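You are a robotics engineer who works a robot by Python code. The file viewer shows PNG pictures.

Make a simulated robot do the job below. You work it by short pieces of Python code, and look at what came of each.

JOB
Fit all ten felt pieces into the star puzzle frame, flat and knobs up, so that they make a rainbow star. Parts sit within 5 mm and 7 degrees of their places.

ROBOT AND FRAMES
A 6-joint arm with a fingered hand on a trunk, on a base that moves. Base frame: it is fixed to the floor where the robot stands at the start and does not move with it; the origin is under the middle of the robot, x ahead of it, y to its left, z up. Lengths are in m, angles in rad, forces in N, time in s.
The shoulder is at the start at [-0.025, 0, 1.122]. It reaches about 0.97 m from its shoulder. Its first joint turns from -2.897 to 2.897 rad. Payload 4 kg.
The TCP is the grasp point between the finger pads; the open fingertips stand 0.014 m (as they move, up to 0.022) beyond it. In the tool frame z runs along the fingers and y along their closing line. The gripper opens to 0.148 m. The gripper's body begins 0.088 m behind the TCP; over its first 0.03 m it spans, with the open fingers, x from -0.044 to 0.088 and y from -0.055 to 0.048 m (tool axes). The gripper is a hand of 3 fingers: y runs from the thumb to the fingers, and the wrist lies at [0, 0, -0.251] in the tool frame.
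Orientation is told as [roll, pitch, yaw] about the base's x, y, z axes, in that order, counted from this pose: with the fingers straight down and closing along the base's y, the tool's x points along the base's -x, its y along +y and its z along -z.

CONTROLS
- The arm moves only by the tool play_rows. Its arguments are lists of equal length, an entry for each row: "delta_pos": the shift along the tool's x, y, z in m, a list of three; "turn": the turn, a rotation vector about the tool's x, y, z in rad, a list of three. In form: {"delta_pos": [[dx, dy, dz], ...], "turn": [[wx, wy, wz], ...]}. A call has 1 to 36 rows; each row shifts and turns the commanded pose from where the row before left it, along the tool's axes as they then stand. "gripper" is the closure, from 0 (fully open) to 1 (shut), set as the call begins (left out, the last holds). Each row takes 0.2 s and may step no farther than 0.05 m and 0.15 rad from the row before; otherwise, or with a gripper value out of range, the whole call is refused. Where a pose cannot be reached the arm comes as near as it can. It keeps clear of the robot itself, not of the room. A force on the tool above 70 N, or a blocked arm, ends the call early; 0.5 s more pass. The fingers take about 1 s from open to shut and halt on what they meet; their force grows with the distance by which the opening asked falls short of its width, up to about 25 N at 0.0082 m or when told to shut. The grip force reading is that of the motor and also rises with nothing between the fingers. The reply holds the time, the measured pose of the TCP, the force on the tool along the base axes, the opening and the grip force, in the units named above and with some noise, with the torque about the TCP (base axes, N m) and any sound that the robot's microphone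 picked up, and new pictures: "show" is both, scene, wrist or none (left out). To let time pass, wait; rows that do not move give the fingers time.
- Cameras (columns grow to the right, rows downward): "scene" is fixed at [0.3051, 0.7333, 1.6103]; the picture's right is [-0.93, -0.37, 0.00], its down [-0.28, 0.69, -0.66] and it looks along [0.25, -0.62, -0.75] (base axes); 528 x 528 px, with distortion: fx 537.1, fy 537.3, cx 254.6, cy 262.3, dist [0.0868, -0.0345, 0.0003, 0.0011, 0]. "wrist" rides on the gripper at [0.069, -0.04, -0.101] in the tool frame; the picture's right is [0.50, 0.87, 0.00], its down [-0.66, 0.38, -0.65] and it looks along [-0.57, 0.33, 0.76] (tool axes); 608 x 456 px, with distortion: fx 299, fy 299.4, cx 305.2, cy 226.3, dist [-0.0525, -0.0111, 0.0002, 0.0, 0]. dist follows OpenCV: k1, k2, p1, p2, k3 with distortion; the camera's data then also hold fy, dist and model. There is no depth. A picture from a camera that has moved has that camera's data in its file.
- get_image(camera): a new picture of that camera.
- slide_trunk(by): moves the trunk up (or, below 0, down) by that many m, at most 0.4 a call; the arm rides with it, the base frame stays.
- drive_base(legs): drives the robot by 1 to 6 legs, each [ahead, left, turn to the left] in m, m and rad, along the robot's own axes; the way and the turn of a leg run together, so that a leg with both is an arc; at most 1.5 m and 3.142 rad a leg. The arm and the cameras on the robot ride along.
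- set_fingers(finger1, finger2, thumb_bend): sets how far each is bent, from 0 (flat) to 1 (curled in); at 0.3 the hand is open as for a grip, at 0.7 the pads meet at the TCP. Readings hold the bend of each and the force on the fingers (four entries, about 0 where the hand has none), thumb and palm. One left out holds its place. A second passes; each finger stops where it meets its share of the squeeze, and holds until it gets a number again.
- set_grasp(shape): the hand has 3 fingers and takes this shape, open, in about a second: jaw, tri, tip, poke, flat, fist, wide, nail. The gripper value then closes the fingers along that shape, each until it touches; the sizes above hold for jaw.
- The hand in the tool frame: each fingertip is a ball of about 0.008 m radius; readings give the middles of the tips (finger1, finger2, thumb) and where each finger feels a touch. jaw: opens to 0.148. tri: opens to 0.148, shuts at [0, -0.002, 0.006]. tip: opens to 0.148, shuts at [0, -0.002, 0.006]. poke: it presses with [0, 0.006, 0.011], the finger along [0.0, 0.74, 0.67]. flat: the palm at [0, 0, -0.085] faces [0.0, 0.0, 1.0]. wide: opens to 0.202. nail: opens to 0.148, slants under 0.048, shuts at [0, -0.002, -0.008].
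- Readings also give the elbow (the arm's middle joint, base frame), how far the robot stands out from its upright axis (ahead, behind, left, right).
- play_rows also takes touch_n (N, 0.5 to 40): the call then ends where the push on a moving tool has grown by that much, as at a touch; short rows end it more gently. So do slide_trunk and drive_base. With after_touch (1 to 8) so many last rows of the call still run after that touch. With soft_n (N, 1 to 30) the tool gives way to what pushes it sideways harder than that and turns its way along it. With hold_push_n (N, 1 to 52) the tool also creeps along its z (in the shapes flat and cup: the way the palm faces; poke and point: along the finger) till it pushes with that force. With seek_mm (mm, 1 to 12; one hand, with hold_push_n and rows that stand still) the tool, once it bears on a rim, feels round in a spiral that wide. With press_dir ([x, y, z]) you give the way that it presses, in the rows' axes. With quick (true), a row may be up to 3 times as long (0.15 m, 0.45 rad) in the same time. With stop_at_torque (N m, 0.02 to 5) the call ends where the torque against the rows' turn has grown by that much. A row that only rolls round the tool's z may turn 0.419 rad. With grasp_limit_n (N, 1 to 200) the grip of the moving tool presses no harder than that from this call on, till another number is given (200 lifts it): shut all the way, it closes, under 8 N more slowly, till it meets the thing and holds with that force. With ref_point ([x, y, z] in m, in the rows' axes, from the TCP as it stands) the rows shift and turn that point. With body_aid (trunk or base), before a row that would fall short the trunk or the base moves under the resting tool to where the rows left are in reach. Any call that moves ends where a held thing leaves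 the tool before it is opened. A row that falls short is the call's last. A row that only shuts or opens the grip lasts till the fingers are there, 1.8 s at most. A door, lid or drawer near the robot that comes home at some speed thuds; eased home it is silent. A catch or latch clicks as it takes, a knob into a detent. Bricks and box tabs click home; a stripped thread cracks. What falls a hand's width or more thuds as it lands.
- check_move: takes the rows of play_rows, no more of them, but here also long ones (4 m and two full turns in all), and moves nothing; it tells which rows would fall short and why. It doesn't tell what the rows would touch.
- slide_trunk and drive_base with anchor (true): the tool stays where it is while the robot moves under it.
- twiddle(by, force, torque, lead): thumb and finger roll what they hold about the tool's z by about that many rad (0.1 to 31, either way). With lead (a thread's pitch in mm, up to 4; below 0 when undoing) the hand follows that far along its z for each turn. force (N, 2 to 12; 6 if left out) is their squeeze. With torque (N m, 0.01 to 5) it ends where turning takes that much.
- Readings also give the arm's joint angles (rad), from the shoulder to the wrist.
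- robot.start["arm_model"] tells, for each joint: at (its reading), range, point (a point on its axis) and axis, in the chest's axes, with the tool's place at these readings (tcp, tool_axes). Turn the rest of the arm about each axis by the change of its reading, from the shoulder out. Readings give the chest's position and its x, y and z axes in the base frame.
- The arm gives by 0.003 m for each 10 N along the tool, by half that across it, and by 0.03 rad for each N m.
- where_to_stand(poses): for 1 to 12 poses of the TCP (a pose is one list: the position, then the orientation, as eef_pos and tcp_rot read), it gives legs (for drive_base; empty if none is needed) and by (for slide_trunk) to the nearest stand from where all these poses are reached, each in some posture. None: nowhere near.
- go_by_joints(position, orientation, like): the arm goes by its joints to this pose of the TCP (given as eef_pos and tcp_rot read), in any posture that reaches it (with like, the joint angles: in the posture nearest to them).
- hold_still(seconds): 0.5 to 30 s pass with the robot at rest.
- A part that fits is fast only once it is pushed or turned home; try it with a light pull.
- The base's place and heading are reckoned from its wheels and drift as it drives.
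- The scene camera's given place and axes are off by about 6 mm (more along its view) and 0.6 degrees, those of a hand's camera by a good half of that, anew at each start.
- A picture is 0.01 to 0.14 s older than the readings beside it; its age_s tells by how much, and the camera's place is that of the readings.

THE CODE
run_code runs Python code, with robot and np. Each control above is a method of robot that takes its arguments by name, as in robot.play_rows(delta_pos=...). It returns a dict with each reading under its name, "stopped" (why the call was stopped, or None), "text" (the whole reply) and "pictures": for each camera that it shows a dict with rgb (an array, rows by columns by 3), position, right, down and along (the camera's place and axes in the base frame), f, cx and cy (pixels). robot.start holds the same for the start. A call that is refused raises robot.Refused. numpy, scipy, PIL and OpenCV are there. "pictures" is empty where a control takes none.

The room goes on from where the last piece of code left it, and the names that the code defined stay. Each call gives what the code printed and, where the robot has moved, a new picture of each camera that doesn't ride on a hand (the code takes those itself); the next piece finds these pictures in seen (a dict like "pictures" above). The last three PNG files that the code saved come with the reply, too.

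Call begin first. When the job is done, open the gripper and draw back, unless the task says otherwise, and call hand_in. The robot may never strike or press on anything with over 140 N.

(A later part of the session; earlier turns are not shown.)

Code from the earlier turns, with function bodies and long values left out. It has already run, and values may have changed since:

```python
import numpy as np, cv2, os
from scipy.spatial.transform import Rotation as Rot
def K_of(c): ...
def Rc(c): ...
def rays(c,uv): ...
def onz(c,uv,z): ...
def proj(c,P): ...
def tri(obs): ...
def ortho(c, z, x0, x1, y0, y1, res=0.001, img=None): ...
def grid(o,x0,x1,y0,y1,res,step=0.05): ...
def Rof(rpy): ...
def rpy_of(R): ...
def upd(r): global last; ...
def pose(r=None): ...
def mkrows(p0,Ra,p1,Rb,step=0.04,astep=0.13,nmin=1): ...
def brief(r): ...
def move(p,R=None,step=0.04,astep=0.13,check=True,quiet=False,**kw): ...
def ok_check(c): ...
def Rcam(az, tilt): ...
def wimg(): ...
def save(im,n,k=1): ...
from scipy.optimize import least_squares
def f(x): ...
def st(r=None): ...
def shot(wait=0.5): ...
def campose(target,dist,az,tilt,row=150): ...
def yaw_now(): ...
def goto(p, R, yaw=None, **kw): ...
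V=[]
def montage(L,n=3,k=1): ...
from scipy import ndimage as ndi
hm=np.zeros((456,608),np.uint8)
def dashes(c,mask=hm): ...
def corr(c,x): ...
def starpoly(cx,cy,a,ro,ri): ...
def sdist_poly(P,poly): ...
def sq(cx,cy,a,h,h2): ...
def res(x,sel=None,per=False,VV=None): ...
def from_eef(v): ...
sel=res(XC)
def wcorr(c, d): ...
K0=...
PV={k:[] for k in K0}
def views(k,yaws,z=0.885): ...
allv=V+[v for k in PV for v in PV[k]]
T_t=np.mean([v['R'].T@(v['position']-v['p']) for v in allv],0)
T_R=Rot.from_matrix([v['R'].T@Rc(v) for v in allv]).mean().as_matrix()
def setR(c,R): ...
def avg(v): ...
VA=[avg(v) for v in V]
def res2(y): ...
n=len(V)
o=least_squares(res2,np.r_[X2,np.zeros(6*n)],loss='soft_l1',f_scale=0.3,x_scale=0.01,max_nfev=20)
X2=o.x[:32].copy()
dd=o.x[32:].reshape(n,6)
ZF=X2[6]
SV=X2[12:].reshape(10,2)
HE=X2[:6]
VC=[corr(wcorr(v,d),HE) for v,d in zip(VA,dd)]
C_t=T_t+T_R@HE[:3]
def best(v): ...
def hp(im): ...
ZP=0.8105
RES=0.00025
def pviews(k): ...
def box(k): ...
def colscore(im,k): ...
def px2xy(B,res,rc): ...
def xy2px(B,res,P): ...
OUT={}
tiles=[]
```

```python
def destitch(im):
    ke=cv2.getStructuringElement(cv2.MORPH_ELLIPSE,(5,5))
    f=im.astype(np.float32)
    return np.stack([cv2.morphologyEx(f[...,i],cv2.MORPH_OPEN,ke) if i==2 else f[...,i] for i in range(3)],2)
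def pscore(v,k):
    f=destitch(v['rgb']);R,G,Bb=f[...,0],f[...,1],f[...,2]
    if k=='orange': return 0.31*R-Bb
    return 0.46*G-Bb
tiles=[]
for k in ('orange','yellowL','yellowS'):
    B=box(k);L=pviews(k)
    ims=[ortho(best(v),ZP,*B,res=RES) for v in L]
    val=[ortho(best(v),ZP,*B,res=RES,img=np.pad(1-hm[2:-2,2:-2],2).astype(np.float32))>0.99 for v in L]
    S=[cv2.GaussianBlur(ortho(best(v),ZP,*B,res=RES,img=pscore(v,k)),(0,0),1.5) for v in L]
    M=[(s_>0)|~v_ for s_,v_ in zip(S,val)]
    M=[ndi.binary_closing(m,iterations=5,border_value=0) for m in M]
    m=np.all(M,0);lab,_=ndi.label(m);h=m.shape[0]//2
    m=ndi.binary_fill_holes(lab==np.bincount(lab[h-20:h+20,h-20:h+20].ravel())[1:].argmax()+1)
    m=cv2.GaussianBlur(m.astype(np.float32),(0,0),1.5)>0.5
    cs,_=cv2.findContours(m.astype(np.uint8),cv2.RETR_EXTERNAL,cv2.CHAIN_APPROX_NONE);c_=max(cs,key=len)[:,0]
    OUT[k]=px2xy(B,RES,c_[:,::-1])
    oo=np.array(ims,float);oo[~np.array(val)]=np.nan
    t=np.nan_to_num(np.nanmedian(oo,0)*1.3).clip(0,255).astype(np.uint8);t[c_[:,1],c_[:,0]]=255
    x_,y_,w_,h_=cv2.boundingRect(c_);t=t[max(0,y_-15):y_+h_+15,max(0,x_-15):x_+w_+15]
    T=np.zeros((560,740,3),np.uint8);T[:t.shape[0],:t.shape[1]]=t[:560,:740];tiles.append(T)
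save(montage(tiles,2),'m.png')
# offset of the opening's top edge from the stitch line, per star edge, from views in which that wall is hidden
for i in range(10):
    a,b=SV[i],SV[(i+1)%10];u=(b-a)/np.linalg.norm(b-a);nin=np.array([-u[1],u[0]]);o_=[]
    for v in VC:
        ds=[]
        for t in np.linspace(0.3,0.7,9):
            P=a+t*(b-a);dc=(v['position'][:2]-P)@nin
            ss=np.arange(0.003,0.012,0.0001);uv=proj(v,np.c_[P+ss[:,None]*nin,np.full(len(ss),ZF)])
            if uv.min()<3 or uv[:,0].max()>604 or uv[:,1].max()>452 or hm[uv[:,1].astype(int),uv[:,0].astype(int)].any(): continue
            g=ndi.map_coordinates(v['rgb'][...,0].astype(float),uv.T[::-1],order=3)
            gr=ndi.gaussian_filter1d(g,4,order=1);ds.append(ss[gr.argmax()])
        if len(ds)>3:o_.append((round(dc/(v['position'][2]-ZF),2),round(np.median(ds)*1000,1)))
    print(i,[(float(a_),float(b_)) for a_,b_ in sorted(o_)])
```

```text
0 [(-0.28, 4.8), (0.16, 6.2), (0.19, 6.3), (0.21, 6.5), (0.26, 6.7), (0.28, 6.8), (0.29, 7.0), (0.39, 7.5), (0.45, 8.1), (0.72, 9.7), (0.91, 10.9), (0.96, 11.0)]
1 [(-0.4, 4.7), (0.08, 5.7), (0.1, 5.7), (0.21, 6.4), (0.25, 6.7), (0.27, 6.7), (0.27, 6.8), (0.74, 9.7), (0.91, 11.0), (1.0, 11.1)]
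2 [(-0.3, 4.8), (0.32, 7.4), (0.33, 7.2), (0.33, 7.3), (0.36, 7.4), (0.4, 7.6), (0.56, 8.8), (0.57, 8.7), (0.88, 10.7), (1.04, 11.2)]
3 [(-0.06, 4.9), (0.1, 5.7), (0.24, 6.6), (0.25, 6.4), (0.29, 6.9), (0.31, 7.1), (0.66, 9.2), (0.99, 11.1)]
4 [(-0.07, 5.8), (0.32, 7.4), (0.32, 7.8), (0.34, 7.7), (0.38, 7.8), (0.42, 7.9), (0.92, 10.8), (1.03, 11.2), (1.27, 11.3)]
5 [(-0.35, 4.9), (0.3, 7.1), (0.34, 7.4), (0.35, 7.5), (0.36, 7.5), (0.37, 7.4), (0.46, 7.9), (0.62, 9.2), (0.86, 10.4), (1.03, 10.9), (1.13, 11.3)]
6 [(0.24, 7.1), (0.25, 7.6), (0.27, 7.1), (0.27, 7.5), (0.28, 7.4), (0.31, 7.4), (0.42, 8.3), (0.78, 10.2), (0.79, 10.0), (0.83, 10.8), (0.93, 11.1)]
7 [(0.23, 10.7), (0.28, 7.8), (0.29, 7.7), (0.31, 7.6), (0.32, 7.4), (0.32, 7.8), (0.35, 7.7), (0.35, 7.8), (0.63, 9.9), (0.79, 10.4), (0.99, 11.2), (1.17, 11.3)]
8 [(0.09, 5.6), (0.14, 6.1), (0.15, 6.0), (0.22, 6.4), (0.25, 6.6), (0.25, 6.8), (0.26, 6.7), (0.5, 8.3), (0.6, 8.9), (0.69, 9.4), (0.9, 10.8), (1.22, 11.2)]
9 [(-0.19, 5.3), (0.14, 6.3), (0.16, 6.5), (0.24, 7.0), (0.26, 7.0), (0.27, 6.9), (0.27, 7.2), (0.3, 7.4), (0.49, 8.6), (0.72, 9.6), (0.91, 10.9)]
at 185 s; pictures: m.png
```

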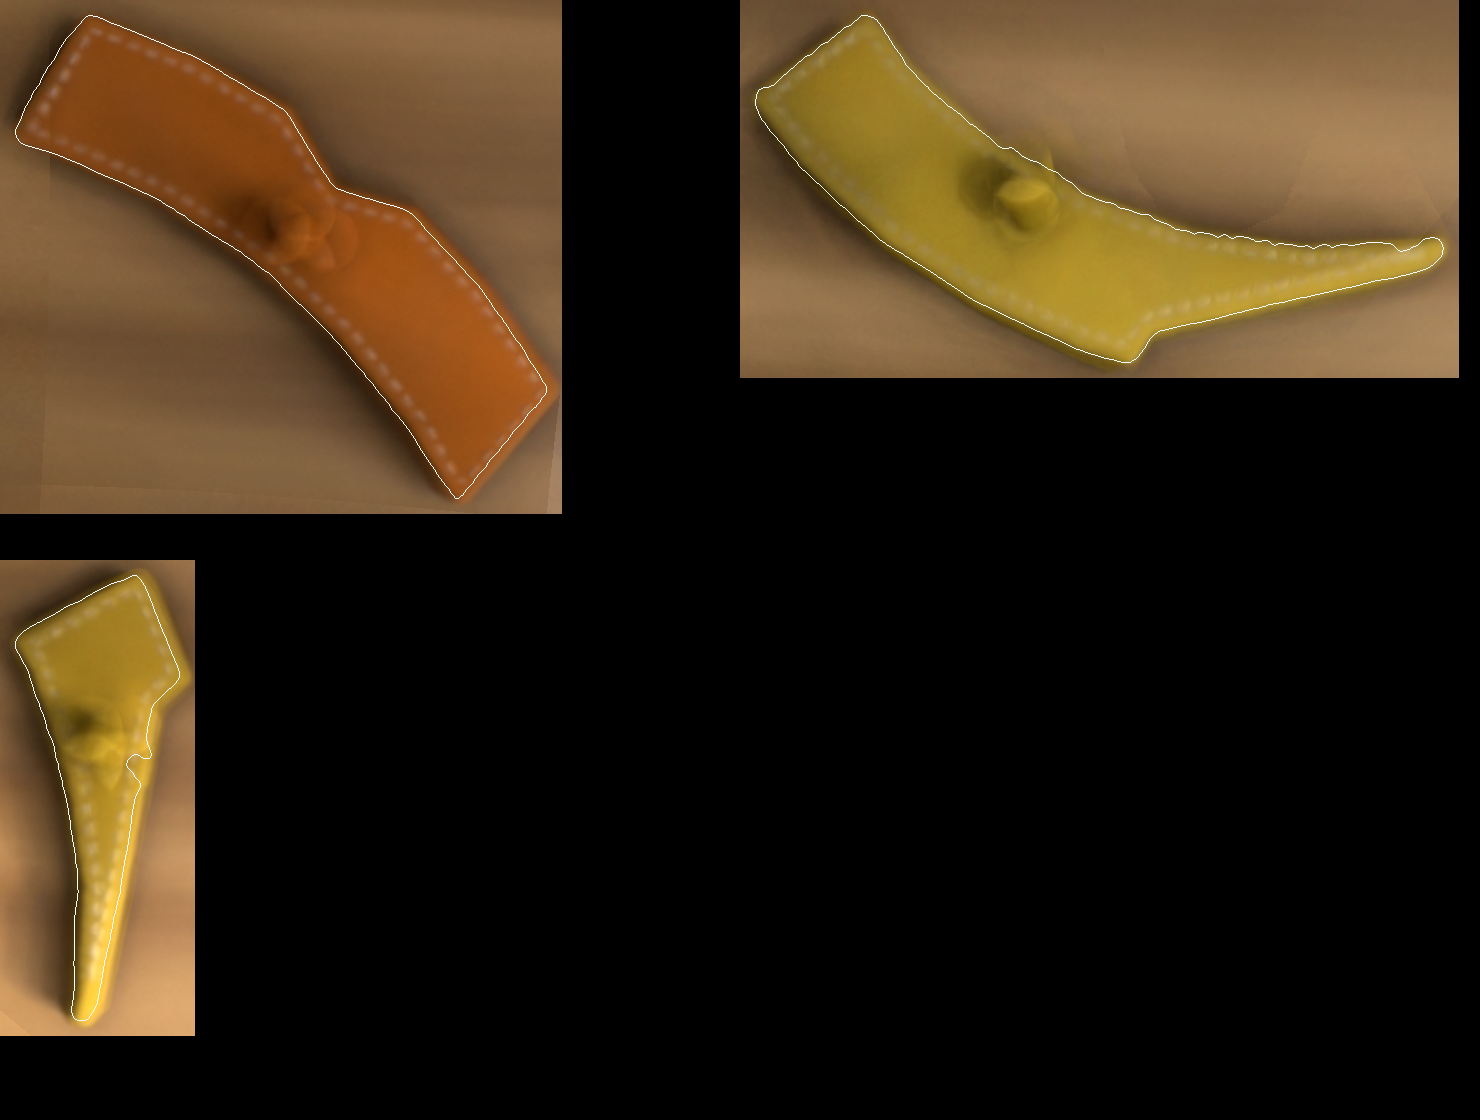

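```python
def offset_poly(P,d):
    e=np.roll(P,-1,0)-P;u=e/np.linalg.norm(e,axis=1)[:,None];nn=np.c_[-u[:,1],u[:,0]];out=[]
    for i in range(len(P)):
        A=np.array([nn[i-1],nn[i]]);out.append(np.linalg.solve(A,A@P[i]+d))
    return np.array(out)
STAR=offset_poly(SV,0.005);print(STAR.round(4))
def sdf_of(poly,B,res):
    H=int(round((B[1]-B[0])/res));W=int(round((B[3]-B[2])/res));m=np.zeros((H,W),np.uint8)
    cv2.fillPoly(m,[np.round(xy2px(B,res,poly)*16).astype(np.int32)],1,shift=4)
    d=np.where(m>0,-(ndi.distance_transform_edt(m)-1),ndi.distance_transform_edt(1-m))*res
    d=ndi.gaussian_filter(d,1.0)
    def f(P):
        q=xy2px(B,res,P);return ndi.map_coordinates(d,q.T[::-1],order=1,mode='nearest')
    return f
def resample(P,ds=0.001):
    Q=np.vstack([P,P[:1]]);s_=np.r_[0,np.cumsum(np.linalg.norm(np.diff(Q,axis=0),axis=1))]
    t=np.arange(0,s_[-1],ds);return np.c_[np.interp(t,s_,Q[:,0]),np.interp(t,s_,Q[:,1])]
OS={k:resample(ndi.gaussian_filter1d(OUT[k],2,axis=0,mode='wrap')) for k in OUT}
star_sdf=sdf_of(STAR,(0.45,0.92,-0.08,0.38),0.0002)
# arc centres by voting
AC={}
for k in OS:
    P=OS[k];kx,ky=P.mean(0);bestv=(0,)
    gx,gy=np.meshgrid(np.arange(-0.24,0.24,0.002),np.arange(-0.24,0.24,0.002));G=np.c_[gx.ravel()+kx,gy.ravel()+ky]
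    r_=np.linalg.norm(G[:,None]-P[None],axis=2)
    sc_=(r_<r_.min(1,keepdims=True)+0.0015).sum(1)+(r_>r_.max(1,keepdims=True)-0.0015).sum(1)
    i=sc_.argmax();AC[k]=G[i];print(k,G[i].round(3),r_[i].min().round(4),r_[i].max().round(4),sc_[i],len(P))
```

```text
[[0.8168 0.1405]
 [0.7457 0.1875]
 [0.7297 0.2674]
 [0.6565 0.2252]
 [0.5683 0.2455]
 [0.5947 0.1591]
 [0.5589 0.0844]
 [0.6473 0.0765]
 [0.7144 0.0157]
 [0.7403 0.0967]]
orange [0.447 0.561] 0.1842 0.2208 263 372
greenS [0.685 0.49 ] 0.0998 0.1355 162 230
red1 [0.597 0.36 ] 0.2314 0.257 55 119
teal [0.986 0.15 ] 0.0653 0.1027 238 318
purple [0.932 0.079] 0.0065 0.0262 65 105
red2 [0.775 0.111] 0.128 0.1584 59 130
yellowL [ 1.097 -0.1  ] 0.1447 0.1834 228 409
greenL [0.764 0.004] 0.1013 0.1373 257 327
yellowS [0.625 0.086] 0.162 0.198 128 260
blue [ 0.569 -0.123] 0.0289 0.0639 124 189
at 185 s; pictures: none, as the robot has not moved
```

```python
from scipy.optimize import minimize
def R2(a): return np.array([[np.cos(a),-np.sin(a)],[np.sin(a),np.cos(a)]])
BAND=dict(purple=0,blue=1,teal=2,greenS=3,greenL=3,yellowS=4,yellowL=4,orange=5,red1=6,red2=6)
CEN={k:OS[k].mean(0) for k in OS}
def place(k,t,P=None): 
    P=OS[k] if P is None else P
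    return (P-CEN[k])@R2(t[2]).T+t[:2]
def bandsdf(P,C,b,r1=0.0275,pitch=0.038):
    r_=np.linalg.norm(P-C,axis=1);lo=r1+(b-1)*pitch if b>0 else -1;hi=r1+b*pitch if b<6 else 1
    return np.maximum(star_sdf(P),np.maximum(lo-r_,r_-hi))
SOL={}
ctr=STAR.mean(0)
for tip in range(0,10,2):
    C=STAR[tip]+(ctr-STAR[tip])/np.linalg.norm(ctr-STAR[tip])*0.012;tot=0;sol={}
    base=np.arctan2(*(ctr-C)[::-1])
    for k in OS:
        cands=[];P=OS[k][::3];b=BAND[k]
        def f(t):
            d=bandsdf(place(k,t,P),C,b)+0.0015
            return np.where(d>0,d*1000,-np.minimum(-d*1000,3)*0.7)
        rr=0.0085+b*0.038 if b<6 else 0.228
        for ph in np.linspace(-0.6,0.6,9):
            pos=C+rr*np.array([np.cos(base+ph),np.sin(base+ph)])
            a0=base+ph-np.arctan2(*(CEN[k]-AC[k])[::-1])
            for da in ([0] if k not in('red1','red2','purple') else np.arange(6)*np.pi/3):
                o=least_squares(f,[*pos,a0+da],x_scale=[0.001,0.001,0.02],diff_step=1e-4,max_nfev=25)
                cands.append((np.sqrt(np.mean(o.fun**2)),o.x))
        c_,t=min(cands,key=lambda z:z[0]);sol[k]=(c_,t);tot+=c_
    SOL[tip]=(C,sol);print(tip,round(tot,2),{k:round(float(v[0]),2) for k,v in sol.items()})
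COL=dict(purple=(140,70,200),blue=(50,90,220),teal=(20,160,170),greenS=(50,170,70),greenL=(30,130,50),yellowS=(240,220,60),yellowL=(210,180,30),orange=(240,120,30),red1=(230,40,40),red2=(180,20,20))
def draw(T,res=0.0005,B=(0.54,0.84,-0.01,0.29)):
    im=np.full((int((B[1]-B[0])/res),int((B[3]-B[2])/res),3),30,np.uint8)
    q=lambda P:[np.round(xy2px(B,res,P)*16).astype(np.int32)]
    cv2.fillPoly(im,q(STAR),(255,255,255),cv2.LINE_AA,4)
    for k,t in T.items(): cv2.fillPoly(im,q(place(k,t)),COL[k],cv2.LINE_AA,4)
    cv2.polylines(im,q(STAR),True,(255,0,255),1,cv2.LINE_AA,4)
    return im
save(montage([draw({k:v[1] for k,v in SOL[t][1].items()}) for t in SOL],3),'m.png')
```

```text
0 7.9 {'orange': 0.66, 'greenS': 0.8, 'red1': 0.74, 'teal': 0.67, 'purple': 1.06, 'red2': 0.69, 'yellowL': 1.02, 'greenL': 0.68, 'yellowS': 1.27, 'blue': 0.31}
2 19.75 {'orange': 4.76, 'greenS': 0.79, 'red1': 3.77, 'teal': 0.9, 'purple': 0.52, 'red2': 5.09, 'yellowL': 1.26, 'greenL': 0.67, 'yellowS': 1.1, 'blue': 0.88}
4 10.99 {'orange': 0.74, 'greenS': 0.8, 'red1': 1.03, 'teal': 1.92, 'purple': 1.38, 'red2': 1.08, 'yellowL': 1.21, 'greenL': 0.68, 'yellowS': 1.09, 'blue': 1.06}
6 11.92 {'orange': 2.51, 'greenS': 1.05, 'red1': 1.08, 'teal': 0.89, 'purple': 0.58, 'red2': 1.73, 'yellowL': 1.14, 'greenL': 0.68, 'yellowS': 1.37, 'blue': 0.88}
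8 9.4 {'orange': 1.54, 'greenS': 0.8, 'red1': 1.21, 'teal': 0.69, 'purple': 0.82, 'red2': 0.89, 'yellowL': 1.32, 'greenL': 0.67, 'yellowS': 1.04, 'blue': 0.42}
at 185 s; pictures: m.png
```

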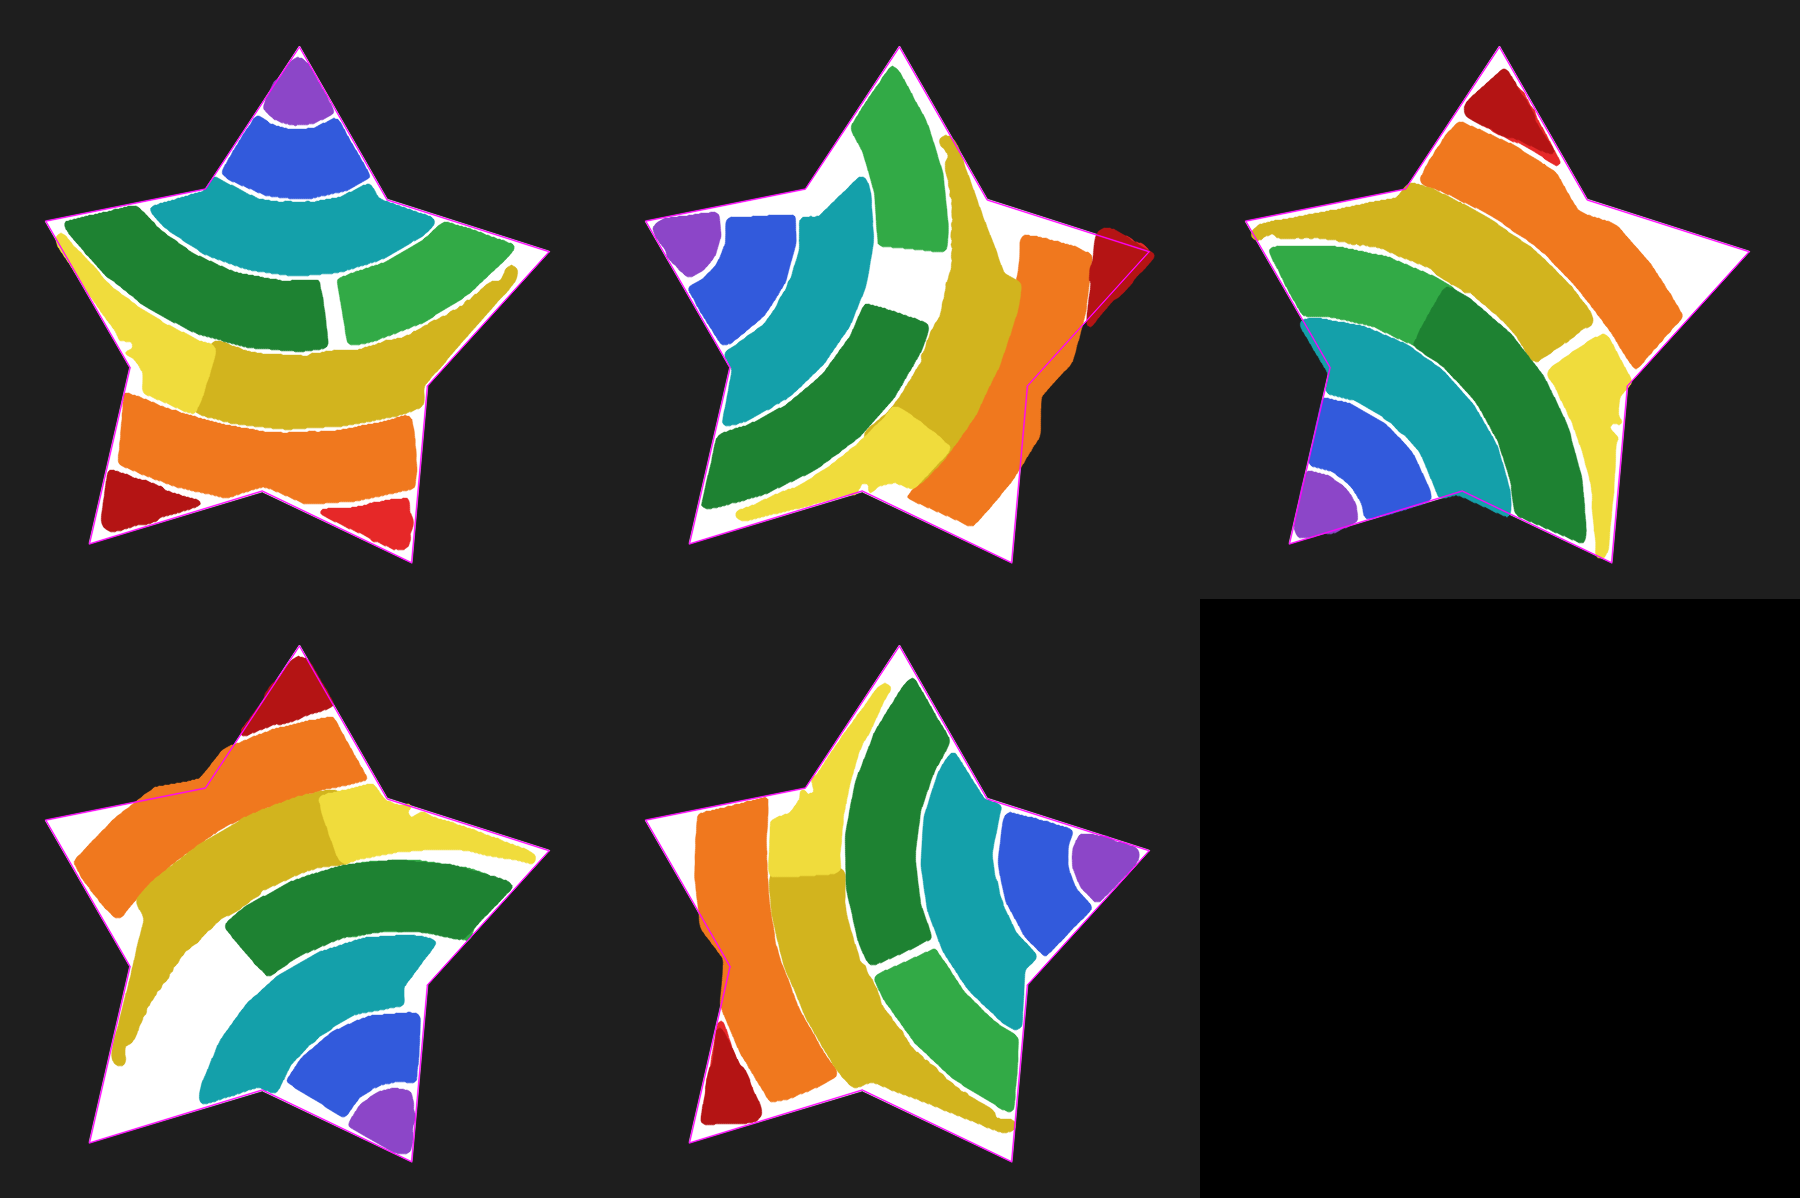

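```python
CH=dict(orange=2,yellowL=2,yellowS=2,red1=2,red2=2,greenS=0,greenL=0,teal=0,blue=0,purple=1)
def tophat(v,k):
    g=cv2.GaussianBlur(v['rgb'][...,CH[k]].astype(np.float32),(0,0),0.7)
    return g-cv2.morphologyEx(g,cv2.MORPH_OPEN,cv2.getStructuringElement(cv2.MORPH_ELLIPSE,(7,7)))
def pdashes(v,k,mask=hm,thr=9):
    th=tophat(v,k)
    pk=(th==ndi.maximum_filter(th,5))&(th>thr)&(mask==0);out=[]
    yy,xx=np.mgrid[-3:4,-3:4]
    for y,x in zip(*np.nonzero(pk)):
        if min(x,y)<5 or x>602 or y>450: continue
        w=np.clip(th[y-3:y+4,x-3:x+4]-0.5*th[y,x],0,None)
        out.append((x+(w*xx).sum()/w.sum(),y+(w*yy).sum()/w.sum()))
    return np.array(out)
from scipy.spatial import cKDTree
def normals(P):
    t=ndi.gaussian_filter1d(P,1.0,axis=0,order=1,mode='wrap');t/=np.linalg.norm(t,axis=1)[:,None]
    A=np.sum(P[:,0]*np.roll(P[:,1],-1)-P[:,1]*np.roll(P[:,0],-1))
    return np.c_[t[:,1],-t[:,0]]*np.sign(A)
def closeopen(P,k,rc=0.002):
    B=box(k);res=0.0002;m=np.zeros((int((B[1]-B[0])/res),)*2,np.uint8)
    cv2.fillPoly(m,[np.round(xy2px(B,res,P)*16).astype(np.int32)],1,shift=4)
    d=ndi.distance_transform_edt(1-m)*res<=rc;d=ndi.distance_transform_edt(d)*res>rc
    cs,_=cv2.findContours(d.astype(np.uint8),cv2.RETR_EXTERNAL,cv2.CHAIN_APPROX_NONE)
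    return px2xy(B,res,max(cs,key=len)[:,0,::-1])
DP={}
for k in OS:
    P=resample(ndi.gaussian_filter1d(closeopen(OUT[k],k,0.005 if k[0]=='y' else 0.002),3,axis=0,mode='wrap'),0.0005);OS[k]=P
    f=sdf_of(P,box(k),0.0002);L=[]
    for v in pviews(k):
        c=best(v);uv=pdashes(v,k);Q=onz(c,uv,ZP);el=np.abs(rays(c,uv)[:,2]);d=f(Q[:,:2])
        ok=(d<-0.0008)&(d>-0.0048)&(el>0.62)
        L.append(Q[ok,:2])
    DP[k]=L;A=np.vstack(L);print(k,[len(l) for l in L],np.percentile(f(A)*1000,[10,50,90]).round(2))
tiles=[]
for k in OS:
    kx,ky=CEN[k];B=(kx-0.075,kx+0.075,ky-0.1,ky+0.1) if k in('yellowL','orange','greenL','teal','yellowS') else (kx-0.05,kx+0.05,ky-0.0667,ky+0.0667)
    res_=(B[1]-B[0])/450;im=np.zeros((450,600,3),np.uint8)
    cv2.polylines(im,[np.round(xy2px(B,res_,OS[k])*16).astype(np.int32)],True,(255,255,255),1,cv2.LINE_AA,4)
    for j,l in enumerate(DP[k]):
        for q in xy2px(B,res_,l): cv2.circle(im,tuple(np.round(q*16).astype(int)),24,list(COL.values())[j],-1,cv2.LINE_AA,4)
    tiles.append(im)
save(montage(tiles[:6],3),'m.png');save(montage(tiles[6:],2),'m2.png')
```

```text
orange [60, 60, 66, 64] [-4.21 -3.28 -1.78]
greenS [42, 41, 42, 41] [-3.23 -2.89 -2.56]
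red1 [16, 13, 14, 14] [-3.51 -2.9  -2.18]
teal [57, 51, 54, 58] [-4.27 -3.35 -2.36]
purple [12, 12, 12, 17, 9, 14, 11] [-3.84 -3.13 -2.38]
red2 [16, 15, 11, 17] [-3.89 -3.36 -2.56]
yellowL [66, 67, 47, 46, 23] [-4.55 -3.63 -2.29]
greenL [59, 62, 61, 54] [-3.5  -2.76 -2.2 ]
yellowS [35, 38, 24, 33] [-4.29 -2.99 -1.67]
blue [34, 32, 33, 33] [-3.76 -2.89 -1.86]
at 185 s; pictures: m.png, m2.png
```

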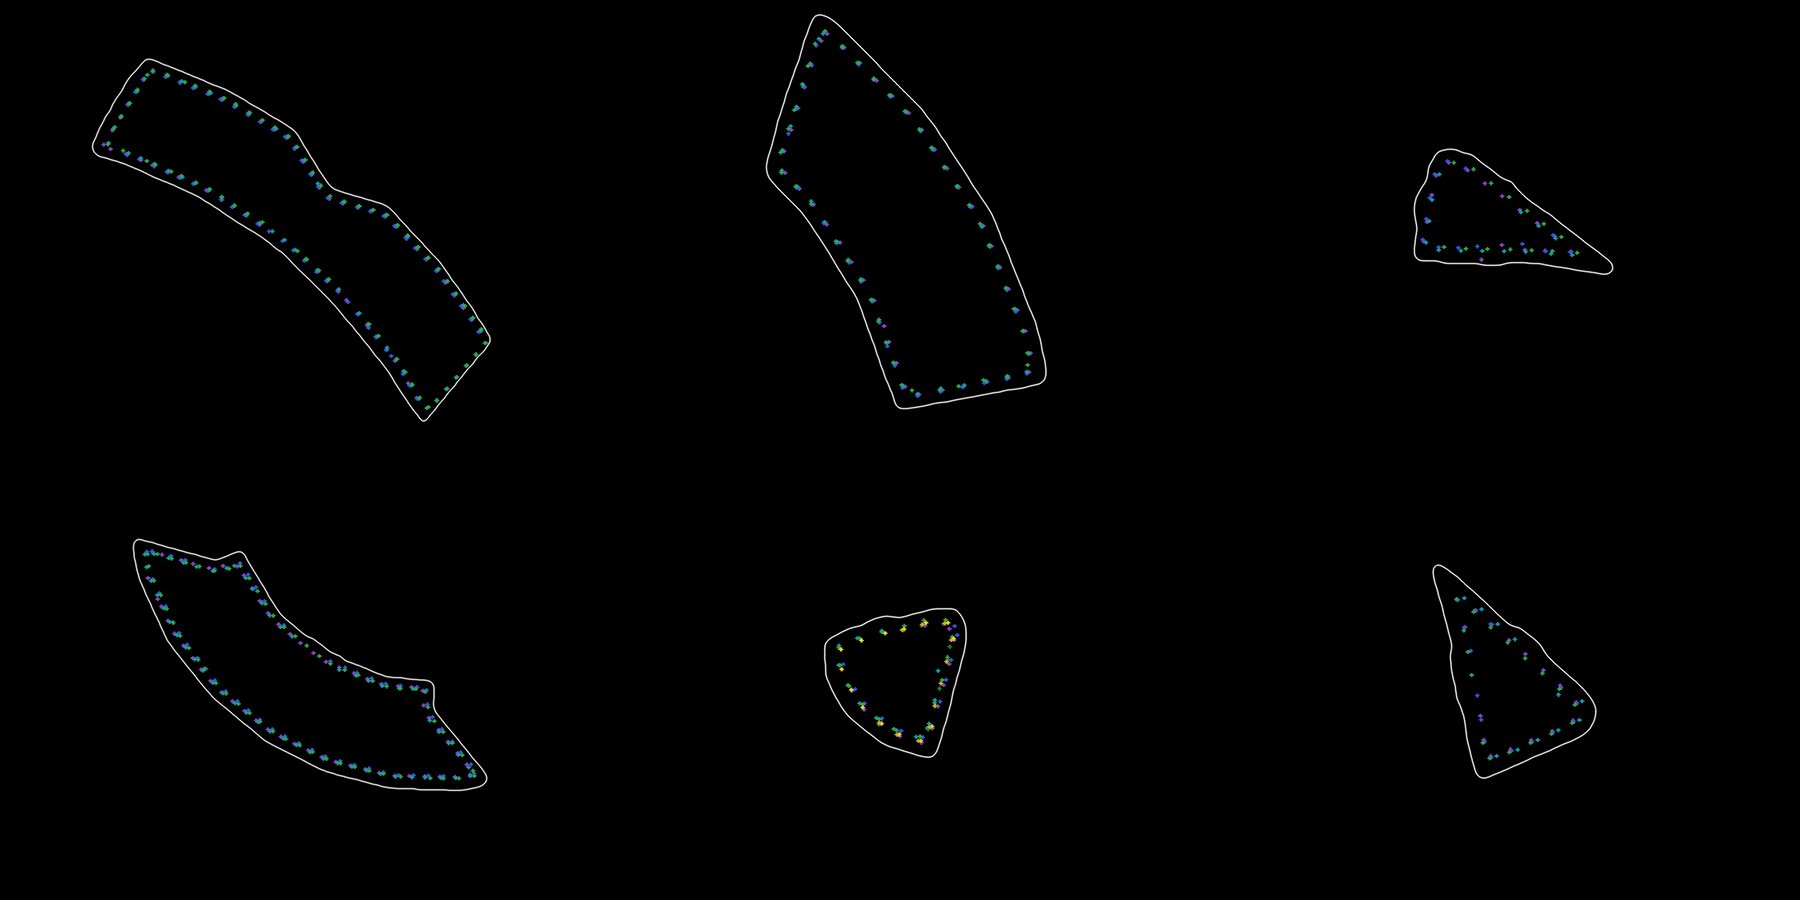

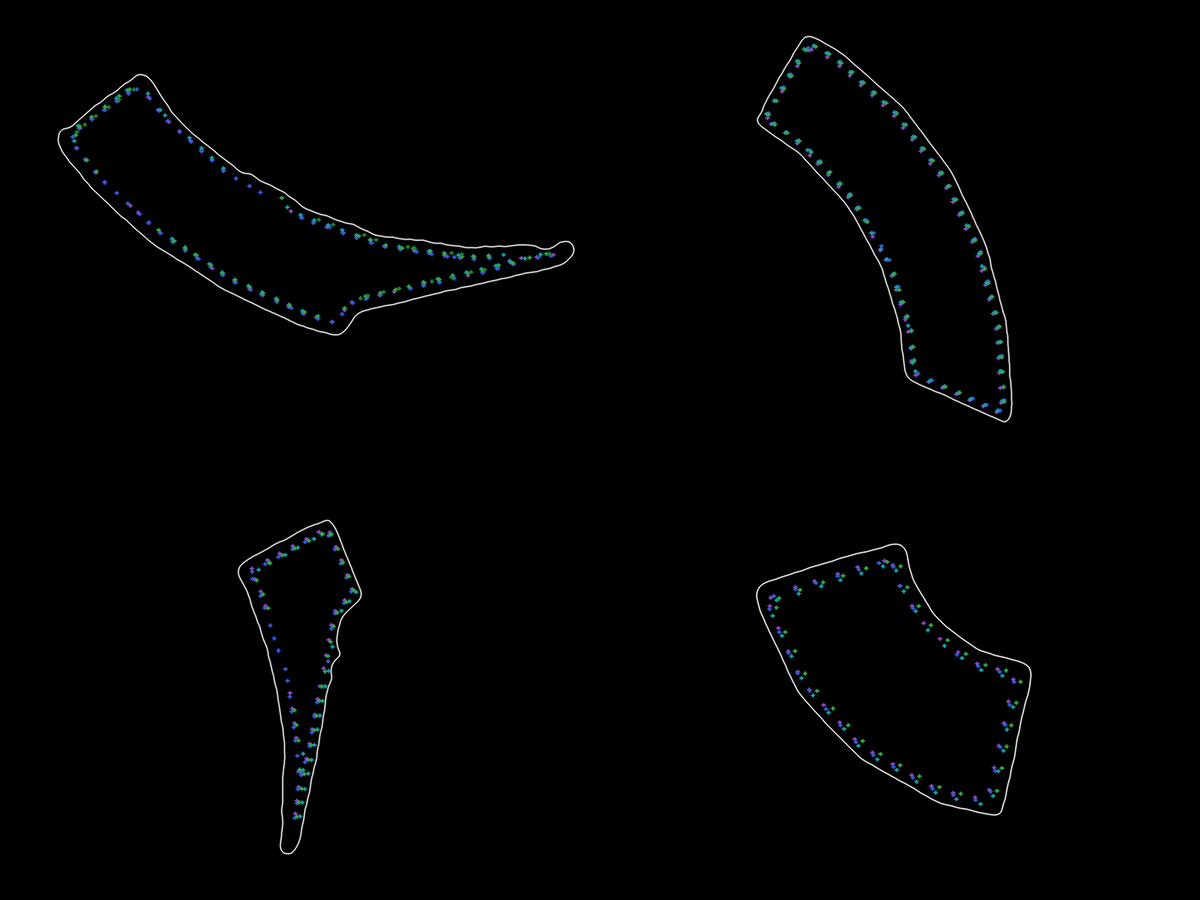

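```python
def icp2(Q,M,gate=0.0018,it=6):
    t=np.zeros(3);c0=M.mean(0);tr=cKDTree(M)
    for _ in range(it):
        W=(Q-c0)@R2(t[2]).T+c0+t[:2];d,i=tr.query(W);ok=d<gate
        A=Q[ok]-c0;Bm=M[i[ok]]-c0;ma,mb=A.mean(0),Bm.mean(0);H=(A-ma).T@(Bm-mb)
        t[2]=np.arctan2(H[0,1]-H[1,0],H[0,0]+H[1,1]);t[:2]=mb-R2(t[2])@ma
    return t,c0
def cluster(A,r=0.0013,nmin=2):
    A=A.copy();out=[];tr=cKDTree(A);used=np.zeros(len(A),bool)
    cnt=np.array([len(x_) for x_ in tr.query_ball_point(A,r*0.6)])
    for i in np.argsort(-cnt):
        if used[i]: continue
        j=[a for a in tr.query_ball_point(A[i],r) if not used[a]]
        used[j]=True
        if len(j)>=nmin: out.append(A[j].mean(0))
    return np.array(out)
DM={};VADJ={}
for k in OS:
    f=sdf_of(OS[k],box(k),0.0002);L=[]
    for v in pviews(k):
        c=best(v);uv=pdashes(v,k);Q=onz(c,uv,ZP);el=np.abs(rays(c,uv)[:,2]);d=f(Q[:,:2])
        L.append(Q[(d<0.0003)&(d>-0.006)&(el>0.6),:2])
    M=max(L,key=len)
    for rep in range(2):
        ts=[icp2(l,M) for l in L];tm=np.mean([t for t,_ in ts],0);c0=ts[0][1]
        ts=[t-tm for t,_ in ts]
        W=[(l-c0)@R2(t[2]).T+c0+t[:2] for l,t in zip(L,ts)]
        M=cluster(np.vstack(W))
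    DM[k]=M;VADJ[k]=(ts,c0)
    print(k,len(M),'rms',np.round([np.median(cKDTree(M).query(w)[0])*1000 for w in W],2),'shift',np.round([np.linalg.norm(t[:2])*1000 for t in ts],1))
def pcam(k,j):
    c=best(pviews(k)[j]);t=VADJ[k][0][j];c0=VADJ[k][1];c=dict(c)
    p_=c['position'].copy();p_[:2]=R2(t[2])@(p_[:2]-c0)+c0+t[:2];c['position']=p_
    return setR(c,Rot.from_rotvec([0,0,t[2]]).as_matrix()@Rc(c))
# knob caps
KN={}
ang=np.linspace(0,2*np.pi,40,endpoint=False);cir=np.c_[np.cos(ang),np.sin(ang),0*ang]
tiles=[]
for k in OS:
    cams=[pcam(k,j) for j in range(min(len(pviews(k)),4 if k!='yellowL' else 5))]
    G=[cv2.GaussianBlur(c['rgb'].astype(np.float32),(0,0),0.7).max(2) for c in cams]
    def score(z):
        s_=0
        for c,g in zip(cams,G):
            a=proj(c,z[:3]+cir*(z[3]-0.0006));b=proj(c,z[:3]+cir*(z[3]+0.0006))
            d=ndi.map_coordinates(g,a.T[::-1],order=1)-ndi.map_coordinates(g,b.T[::-1],order=1)
            s_+=np.sqrt(np.abs(d)+1).mean()
        return -s_
    c0=min(((score(np.array([K0[k][0]+dx,K0[k][1]+dy,z_,0.007])),dx,dy,z_) for dx in np.arange(-0.005,0.0051,0.001) for dy in np.arange(-0.005,0.0051,0.001) for z_ in (0.825,0.828,0.831)))
    z0=np.array([K0[k][0]+c0[1],K0[k][1]+c0[2],c0[3],0.007])
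    o=minimize(lambda u:score(z0+u*0.001),np.zeros(4),method='Nelder-Mead',options=dict(initial_simplex=np.vstack([np.zeros(4),np.eye(4)*0.6]),xatol=0.02))
    z=z0+o.x*0.001;KN[k]=z;print(k,z.round(4),(z[:2]-CEN[k]).round(4))
    for c in cams[:4]:
        u=proj(c,z[:3])[0];x0,y0=int(u[0])-22,int(u[1])-22
        t=cv2.resize(np.pad(c['rgb'],((50,50),(50,50),(0,0)))[y0+50:y0+94,x0+50:x0+94],None,fx=4,fy=4,interpolation=cv2.INTER_CUBIC)
        for q in (proj(c,z[:3]+cir*z[3])-[x0,y0]+0.5)*4-0.5: cv2.circle(t,tuple(np.round(q).astype(int)),1,(255,255,255),-1)
        tiles.append(t)
save(montage(tiles,8),'m.png')
```

```text
orange 70 rms [0.17 0.2  0.14 0.15] shift [0.4 0.5 0.3 0.5]
greenS 42 rms [0.12 0.12 0.11 0.17] shift [0.4 0.3 0.2 0.3]
red1 18 rms [0.17 0.22 0.19 0.16] shift [0.4 0.9 0.4 1.1]
teal 59 rms [0.16 0.12 0.14 0.14] shift [1.  0.6 0.5 0.9]
purple 17 rms [0.19 0.3  0.22 0.24 0.32 0.21 0.13] shift [0.7 1.  0.9 0.6 0.8 0.3 0.5]
red2 19 rms [0.08 0.06 0.06 0.08] shift [0.4 0.2 1.1 0.7]
yellowL 68 rms [0.2  0.26 0.19 0.25 0.27] shift [0.5 0.6 0.7 0.2 1.3]
greenL 62 rms [0.22 0.15 0.17 0.11] shift [0.8 0.5 0.4 0.4]
yellowS 40 rms [0.16 0.21 0.19 0.18] shift [0.8 0.9 1.1 0.1]
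blue 34 rms [0.11 0.12 0.1  0.15] shift [0.9 0.5 0.8 1. ]
orange [0.5986 0.435  0.8245 0.0073] [ 0.0001 -0.0021]
greenS [0.7438 0.39   0.8245 0.0073] [-0.0007 -0.0005]
red1 [0.8394 0.3561 0.8247 0.0072] [0.0022 0.0059]
teal [0.9218 0.1949 0.8247 0.0075] [-0.0007  0.0006]
purple [0.9243 0.0865 0.8245 0.0073] [ 0.0001 -0.0001]
red2 [0.8802 0.0087 0.8246 0.0072] [-0.0028 -0.0025]
yellowL [ 0.9601 -0.0241  0.8242  0.0073] [0.0014 0.0115]
greenL [ 0.8186 -0.0964  0.8244  0.0072] [ 0.0008 -0.0006]
yellowS [ 0.6686 -0.0834  0.8243  0.0071] [ 0.0092 -0.0018]
blue [ 0.5357 -0.0929  0.8252  0.0073] [-0.0011  0.0003]
at 185 s; pictures: m.png
```

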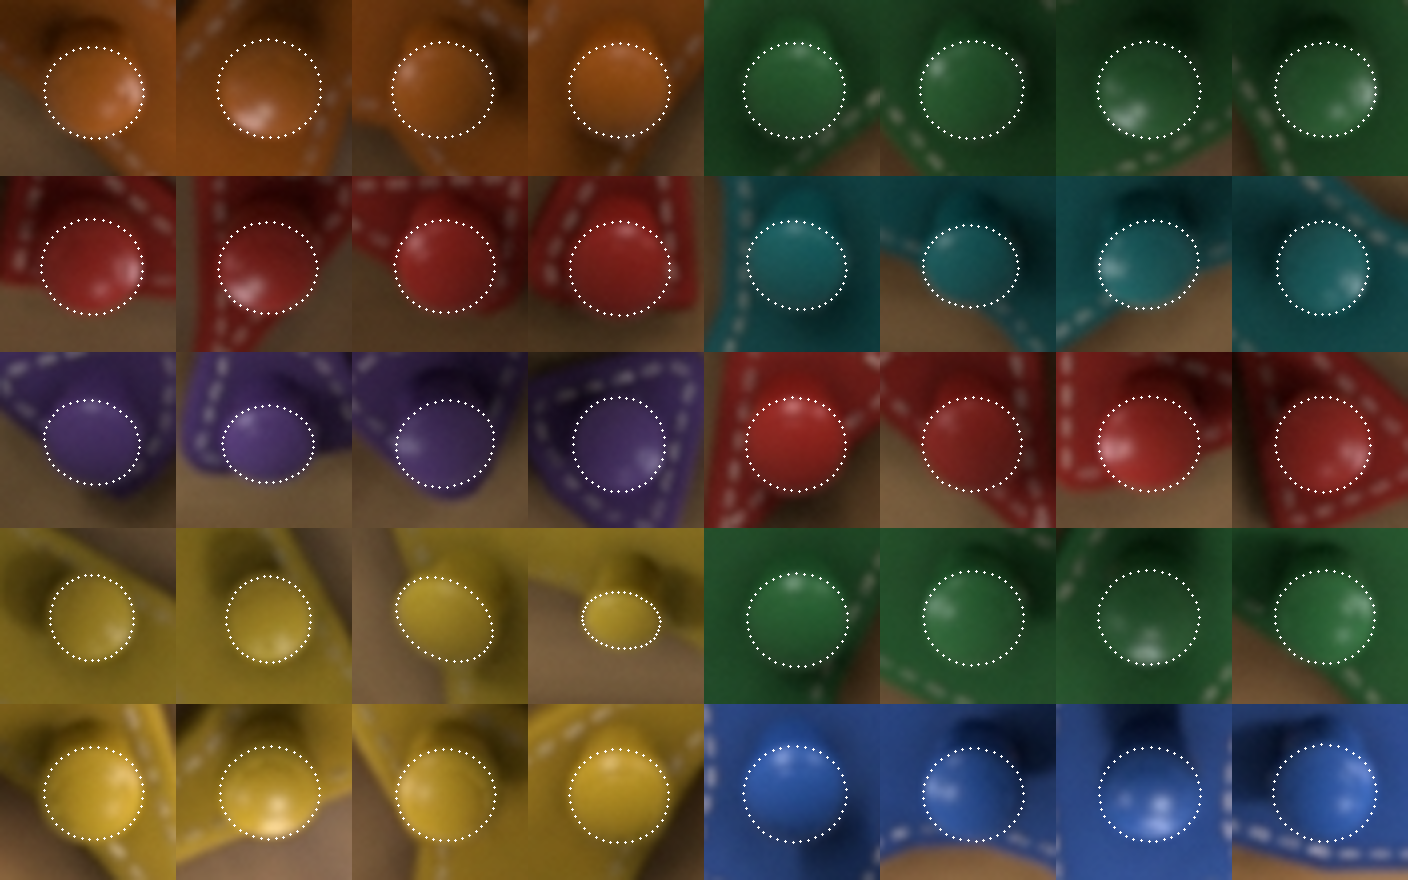

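```python
INSET=0.003
OL={}
for k in OS:
    P=OS[k].copy()
    Dk=DM[k]
    for it in range(3):
        N=normals(ndi.gaussian_filter1d(P,3,axis=0,mode='wrap'));f=sdf_of(P,box(k),0.0001)
        d,i=cKDTree(P).query(Dk);d=-f(Dk)
        s_=np.arange(len(P))*0.0005;Ltot=len(P)*0.0005
        ds=np.abs(s_[:,None]-s_[i][None]);ds=np.minimum(ds,Ltot-ds)
        w=np.exp(-0.5*(ds/0.004)**2)*np.clip((N@N[i].T),0,1)**2*(np.abs(d-INSET)<0.0025)
        de=(w*(INSET-d)).sum(1)/(w.sum(1)+0.05)
        P=resample(ndi.gaussian_filter1d(P+N*de[:,None],2,axis=0,mode='wrap'),0.0005)
    OL[k]=P
SD={k:sdf_of(OL[k],(CEN[k][0]-0.14,CEN[k][0]+0.14,CEN[k][1]-0.14,CEN[k][1]+0.14),0.0002) for k in OL}
OS=OL
names=list(OS)
def unplace(k,t,P): return (P-t[:2])@R2(t[2])+CEN[k]
NB=[('purple','blue'),('blue','teal'),('teal','greenS'),('teal','greenL'),('greenS','greenL'),('greenL','yellowS'),('greenL','yellowL'),('greenS','yellowL'),('yellowS','yellowL'),('yellowS','orange'),('yellowL','orange'),('orange','red1'),('orange','red2')]
def gaps(T,sub=2):
    g={}
    for k in T: g[(k,'frame')]=-star_sdf(place(k,T[k],OS[k][::sub]))
    for a,b in NB:
        if a in T and b in T:
            g[(a,b)]=SD[b](unplace(b,T[b],place(a,T[a],OS[a][::sub])))
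    return g
def cost(u):
    T={k:T0[k]+u[3*i:3*i+3]*[0.001,0.001,0.02] for i,k in enumerate(names)}
    return np.concatenate([np.clip(0.0032-g,0,None)*1000*(1.0 if kk[1]!='frame' else 1.0) for kk,g in gaps(T).items()])
T0={k:SOL[0][1][k][1].copy() for k in names}
o=least_squares(cost,np.zeros(30),diff_step=None,x_scale=1.0,jac='3-point',max_nfev=60)
TT={k:T0[k]+o.x[3*i:3*i+3]*[0.001,0.001,0.02] for i,k in enumerate(names)}
for kk,g in gaps(TT).items(): print(kk,round(g.min()*1000,2),np.round(np.median(g[g<0.0035])*1000,2),(g<0.0035).sum())
for k in names: print(k,TT[k].round(4),place(k,TT[k],KN[k][None,:2]).round(4),np.degrees((TT[k][2]+np.pi)%(2*np.pi)-np.pi).round(1))
save(draw(TT,0.00025),'m.png')
```

```text
('orange', 'frame') 0.77 2.21 102
('greenS', 'frame') 2.84 3.1 22
('red1', 'frame') 1.71 2.24 65
('teal', 'frame') 1.76 2.53 67
('purple', 'frame') 0.93 1.5 62
('red2', 'frame') 2.4 2.86 60
('yellowL', 'frame') 1.72 2.27 83
('greenL', 'frame') 2.76 3.07 27
('yellowS', 'frame') 1.4 2.31 94
('blue', 'frame') 1.3 2.02 69
('purple', 'blue') 1.21 1.7 38
('blue', 'teal') 1.42 1.88 77
('teal', 'greenS') 1.78 2.11 57
('teal', 'greenL') 1.57 2.16 95
('greenS', 'greenL') 2.88 3.1 23
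('greenL', 'yellowS') 0.67 2.74 89
('greenL', 'yellowL') 1.43 2.53 61
('greenS', 'yellowL') 1.87 2.47 91
('yellowS', 'yellowL') 1.98 2.11 30
('yellowS', 'orange') 2.92 3.06 21
('yellowL', 'orange') 2.21 2.64 109
('orange', 'red1') 2.22 2.35 44
('orange', 'red2') 2.68 2.91 42
orange [0.6133 0.1555 3.7318] [[0.6121 0.1571]] -146.2
greenS [0.6977 0.0807 4.6772] [[0.6972 0.0814]] -92.0
red1 [0.5802 0.1039 3.3499] [[0.5793 0.0977]] -168.1
teal [0.7255 0.1429 0.536 ] [[0.7247 0.1431]] 30.7
purple [0.79   0.141  0.7347] [[0.7901 0.1411]] 42.1
red2 [0.5906 0.2176 4.1665] [[0.5899 0.2213]] -121.3
yellowL [0.6578 0.1109 0.6274] [[0.6522 0.1211]] 35.9
greenL [0.6972 0.1851 3.7946] [[0.6962 0.1851]] -142.6
yellowS [0.6824 0.2248 3.8671] [[0.6743 0.2201]] -138.4
blue [0.7595 0.1424 0.6869] [[0.7585 0.1419]] 39.4
at 185 s; pictures: m.png
```

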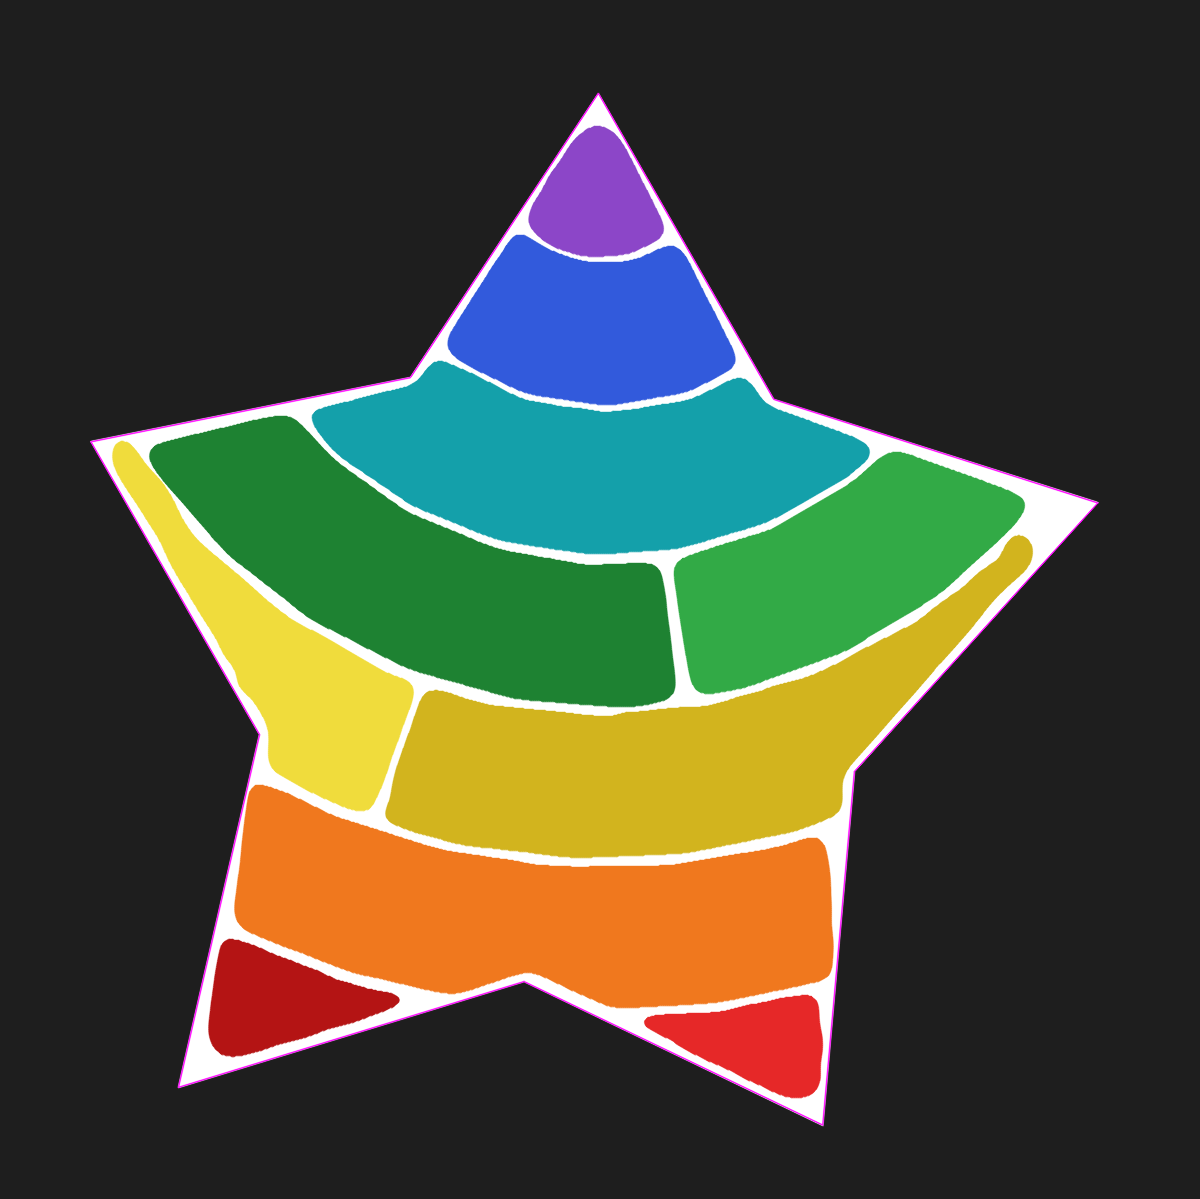

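```python
def drawd(T,res=0.00022,B=(0.55,0.83,0.0,0.28)):
    im=draw(T,res,B)
    for k,t in T.items():
        for q in xy2px(B,res,place(k,t,DM[k])): cv2.circle(im,tuple(np.round(q*16).astype(int)),32,(0,0,0),-1,cv2.LINE_AA,4)
        q=xy2px(B,res,place(k,t,KN[k][None,:2]))[0];cv2.circle(im,tuple(np.round(q).astype(int)),int(0.00725/res),(0,0,0),1,cv2.LINE_AA)
    return im
save(drawd(TT),'m.png')
for k in names: print(k,np.percentile(-SD[k](DM[k])*1000,[0,10,50,90,100]).round(2))
```

```text
orange [2.75 2.88 2.95 3.02 3.16]
greenS [2.84 2.91 2.97 3.01 3.08]
red1 [2.76 2.84 3.   3.1  3.13]
teal [2.81 2.91 2.97 3.04 3.14]
purple [2.84 2.85 2.89 3.04 3.12]
red2 [2.81 2.84 3.   3.04 3.09]
yellowL [2.54 2.88 2.97 3.07 3.35]
greenL [2.81 2.88 2.97 3.02 3.09]
yellowS [2.69 2.88 2.97 3.05 3.16]
blue [2.86 2.88 2.96 3.01 3.08]
at 185 s; pictures: m.png
```

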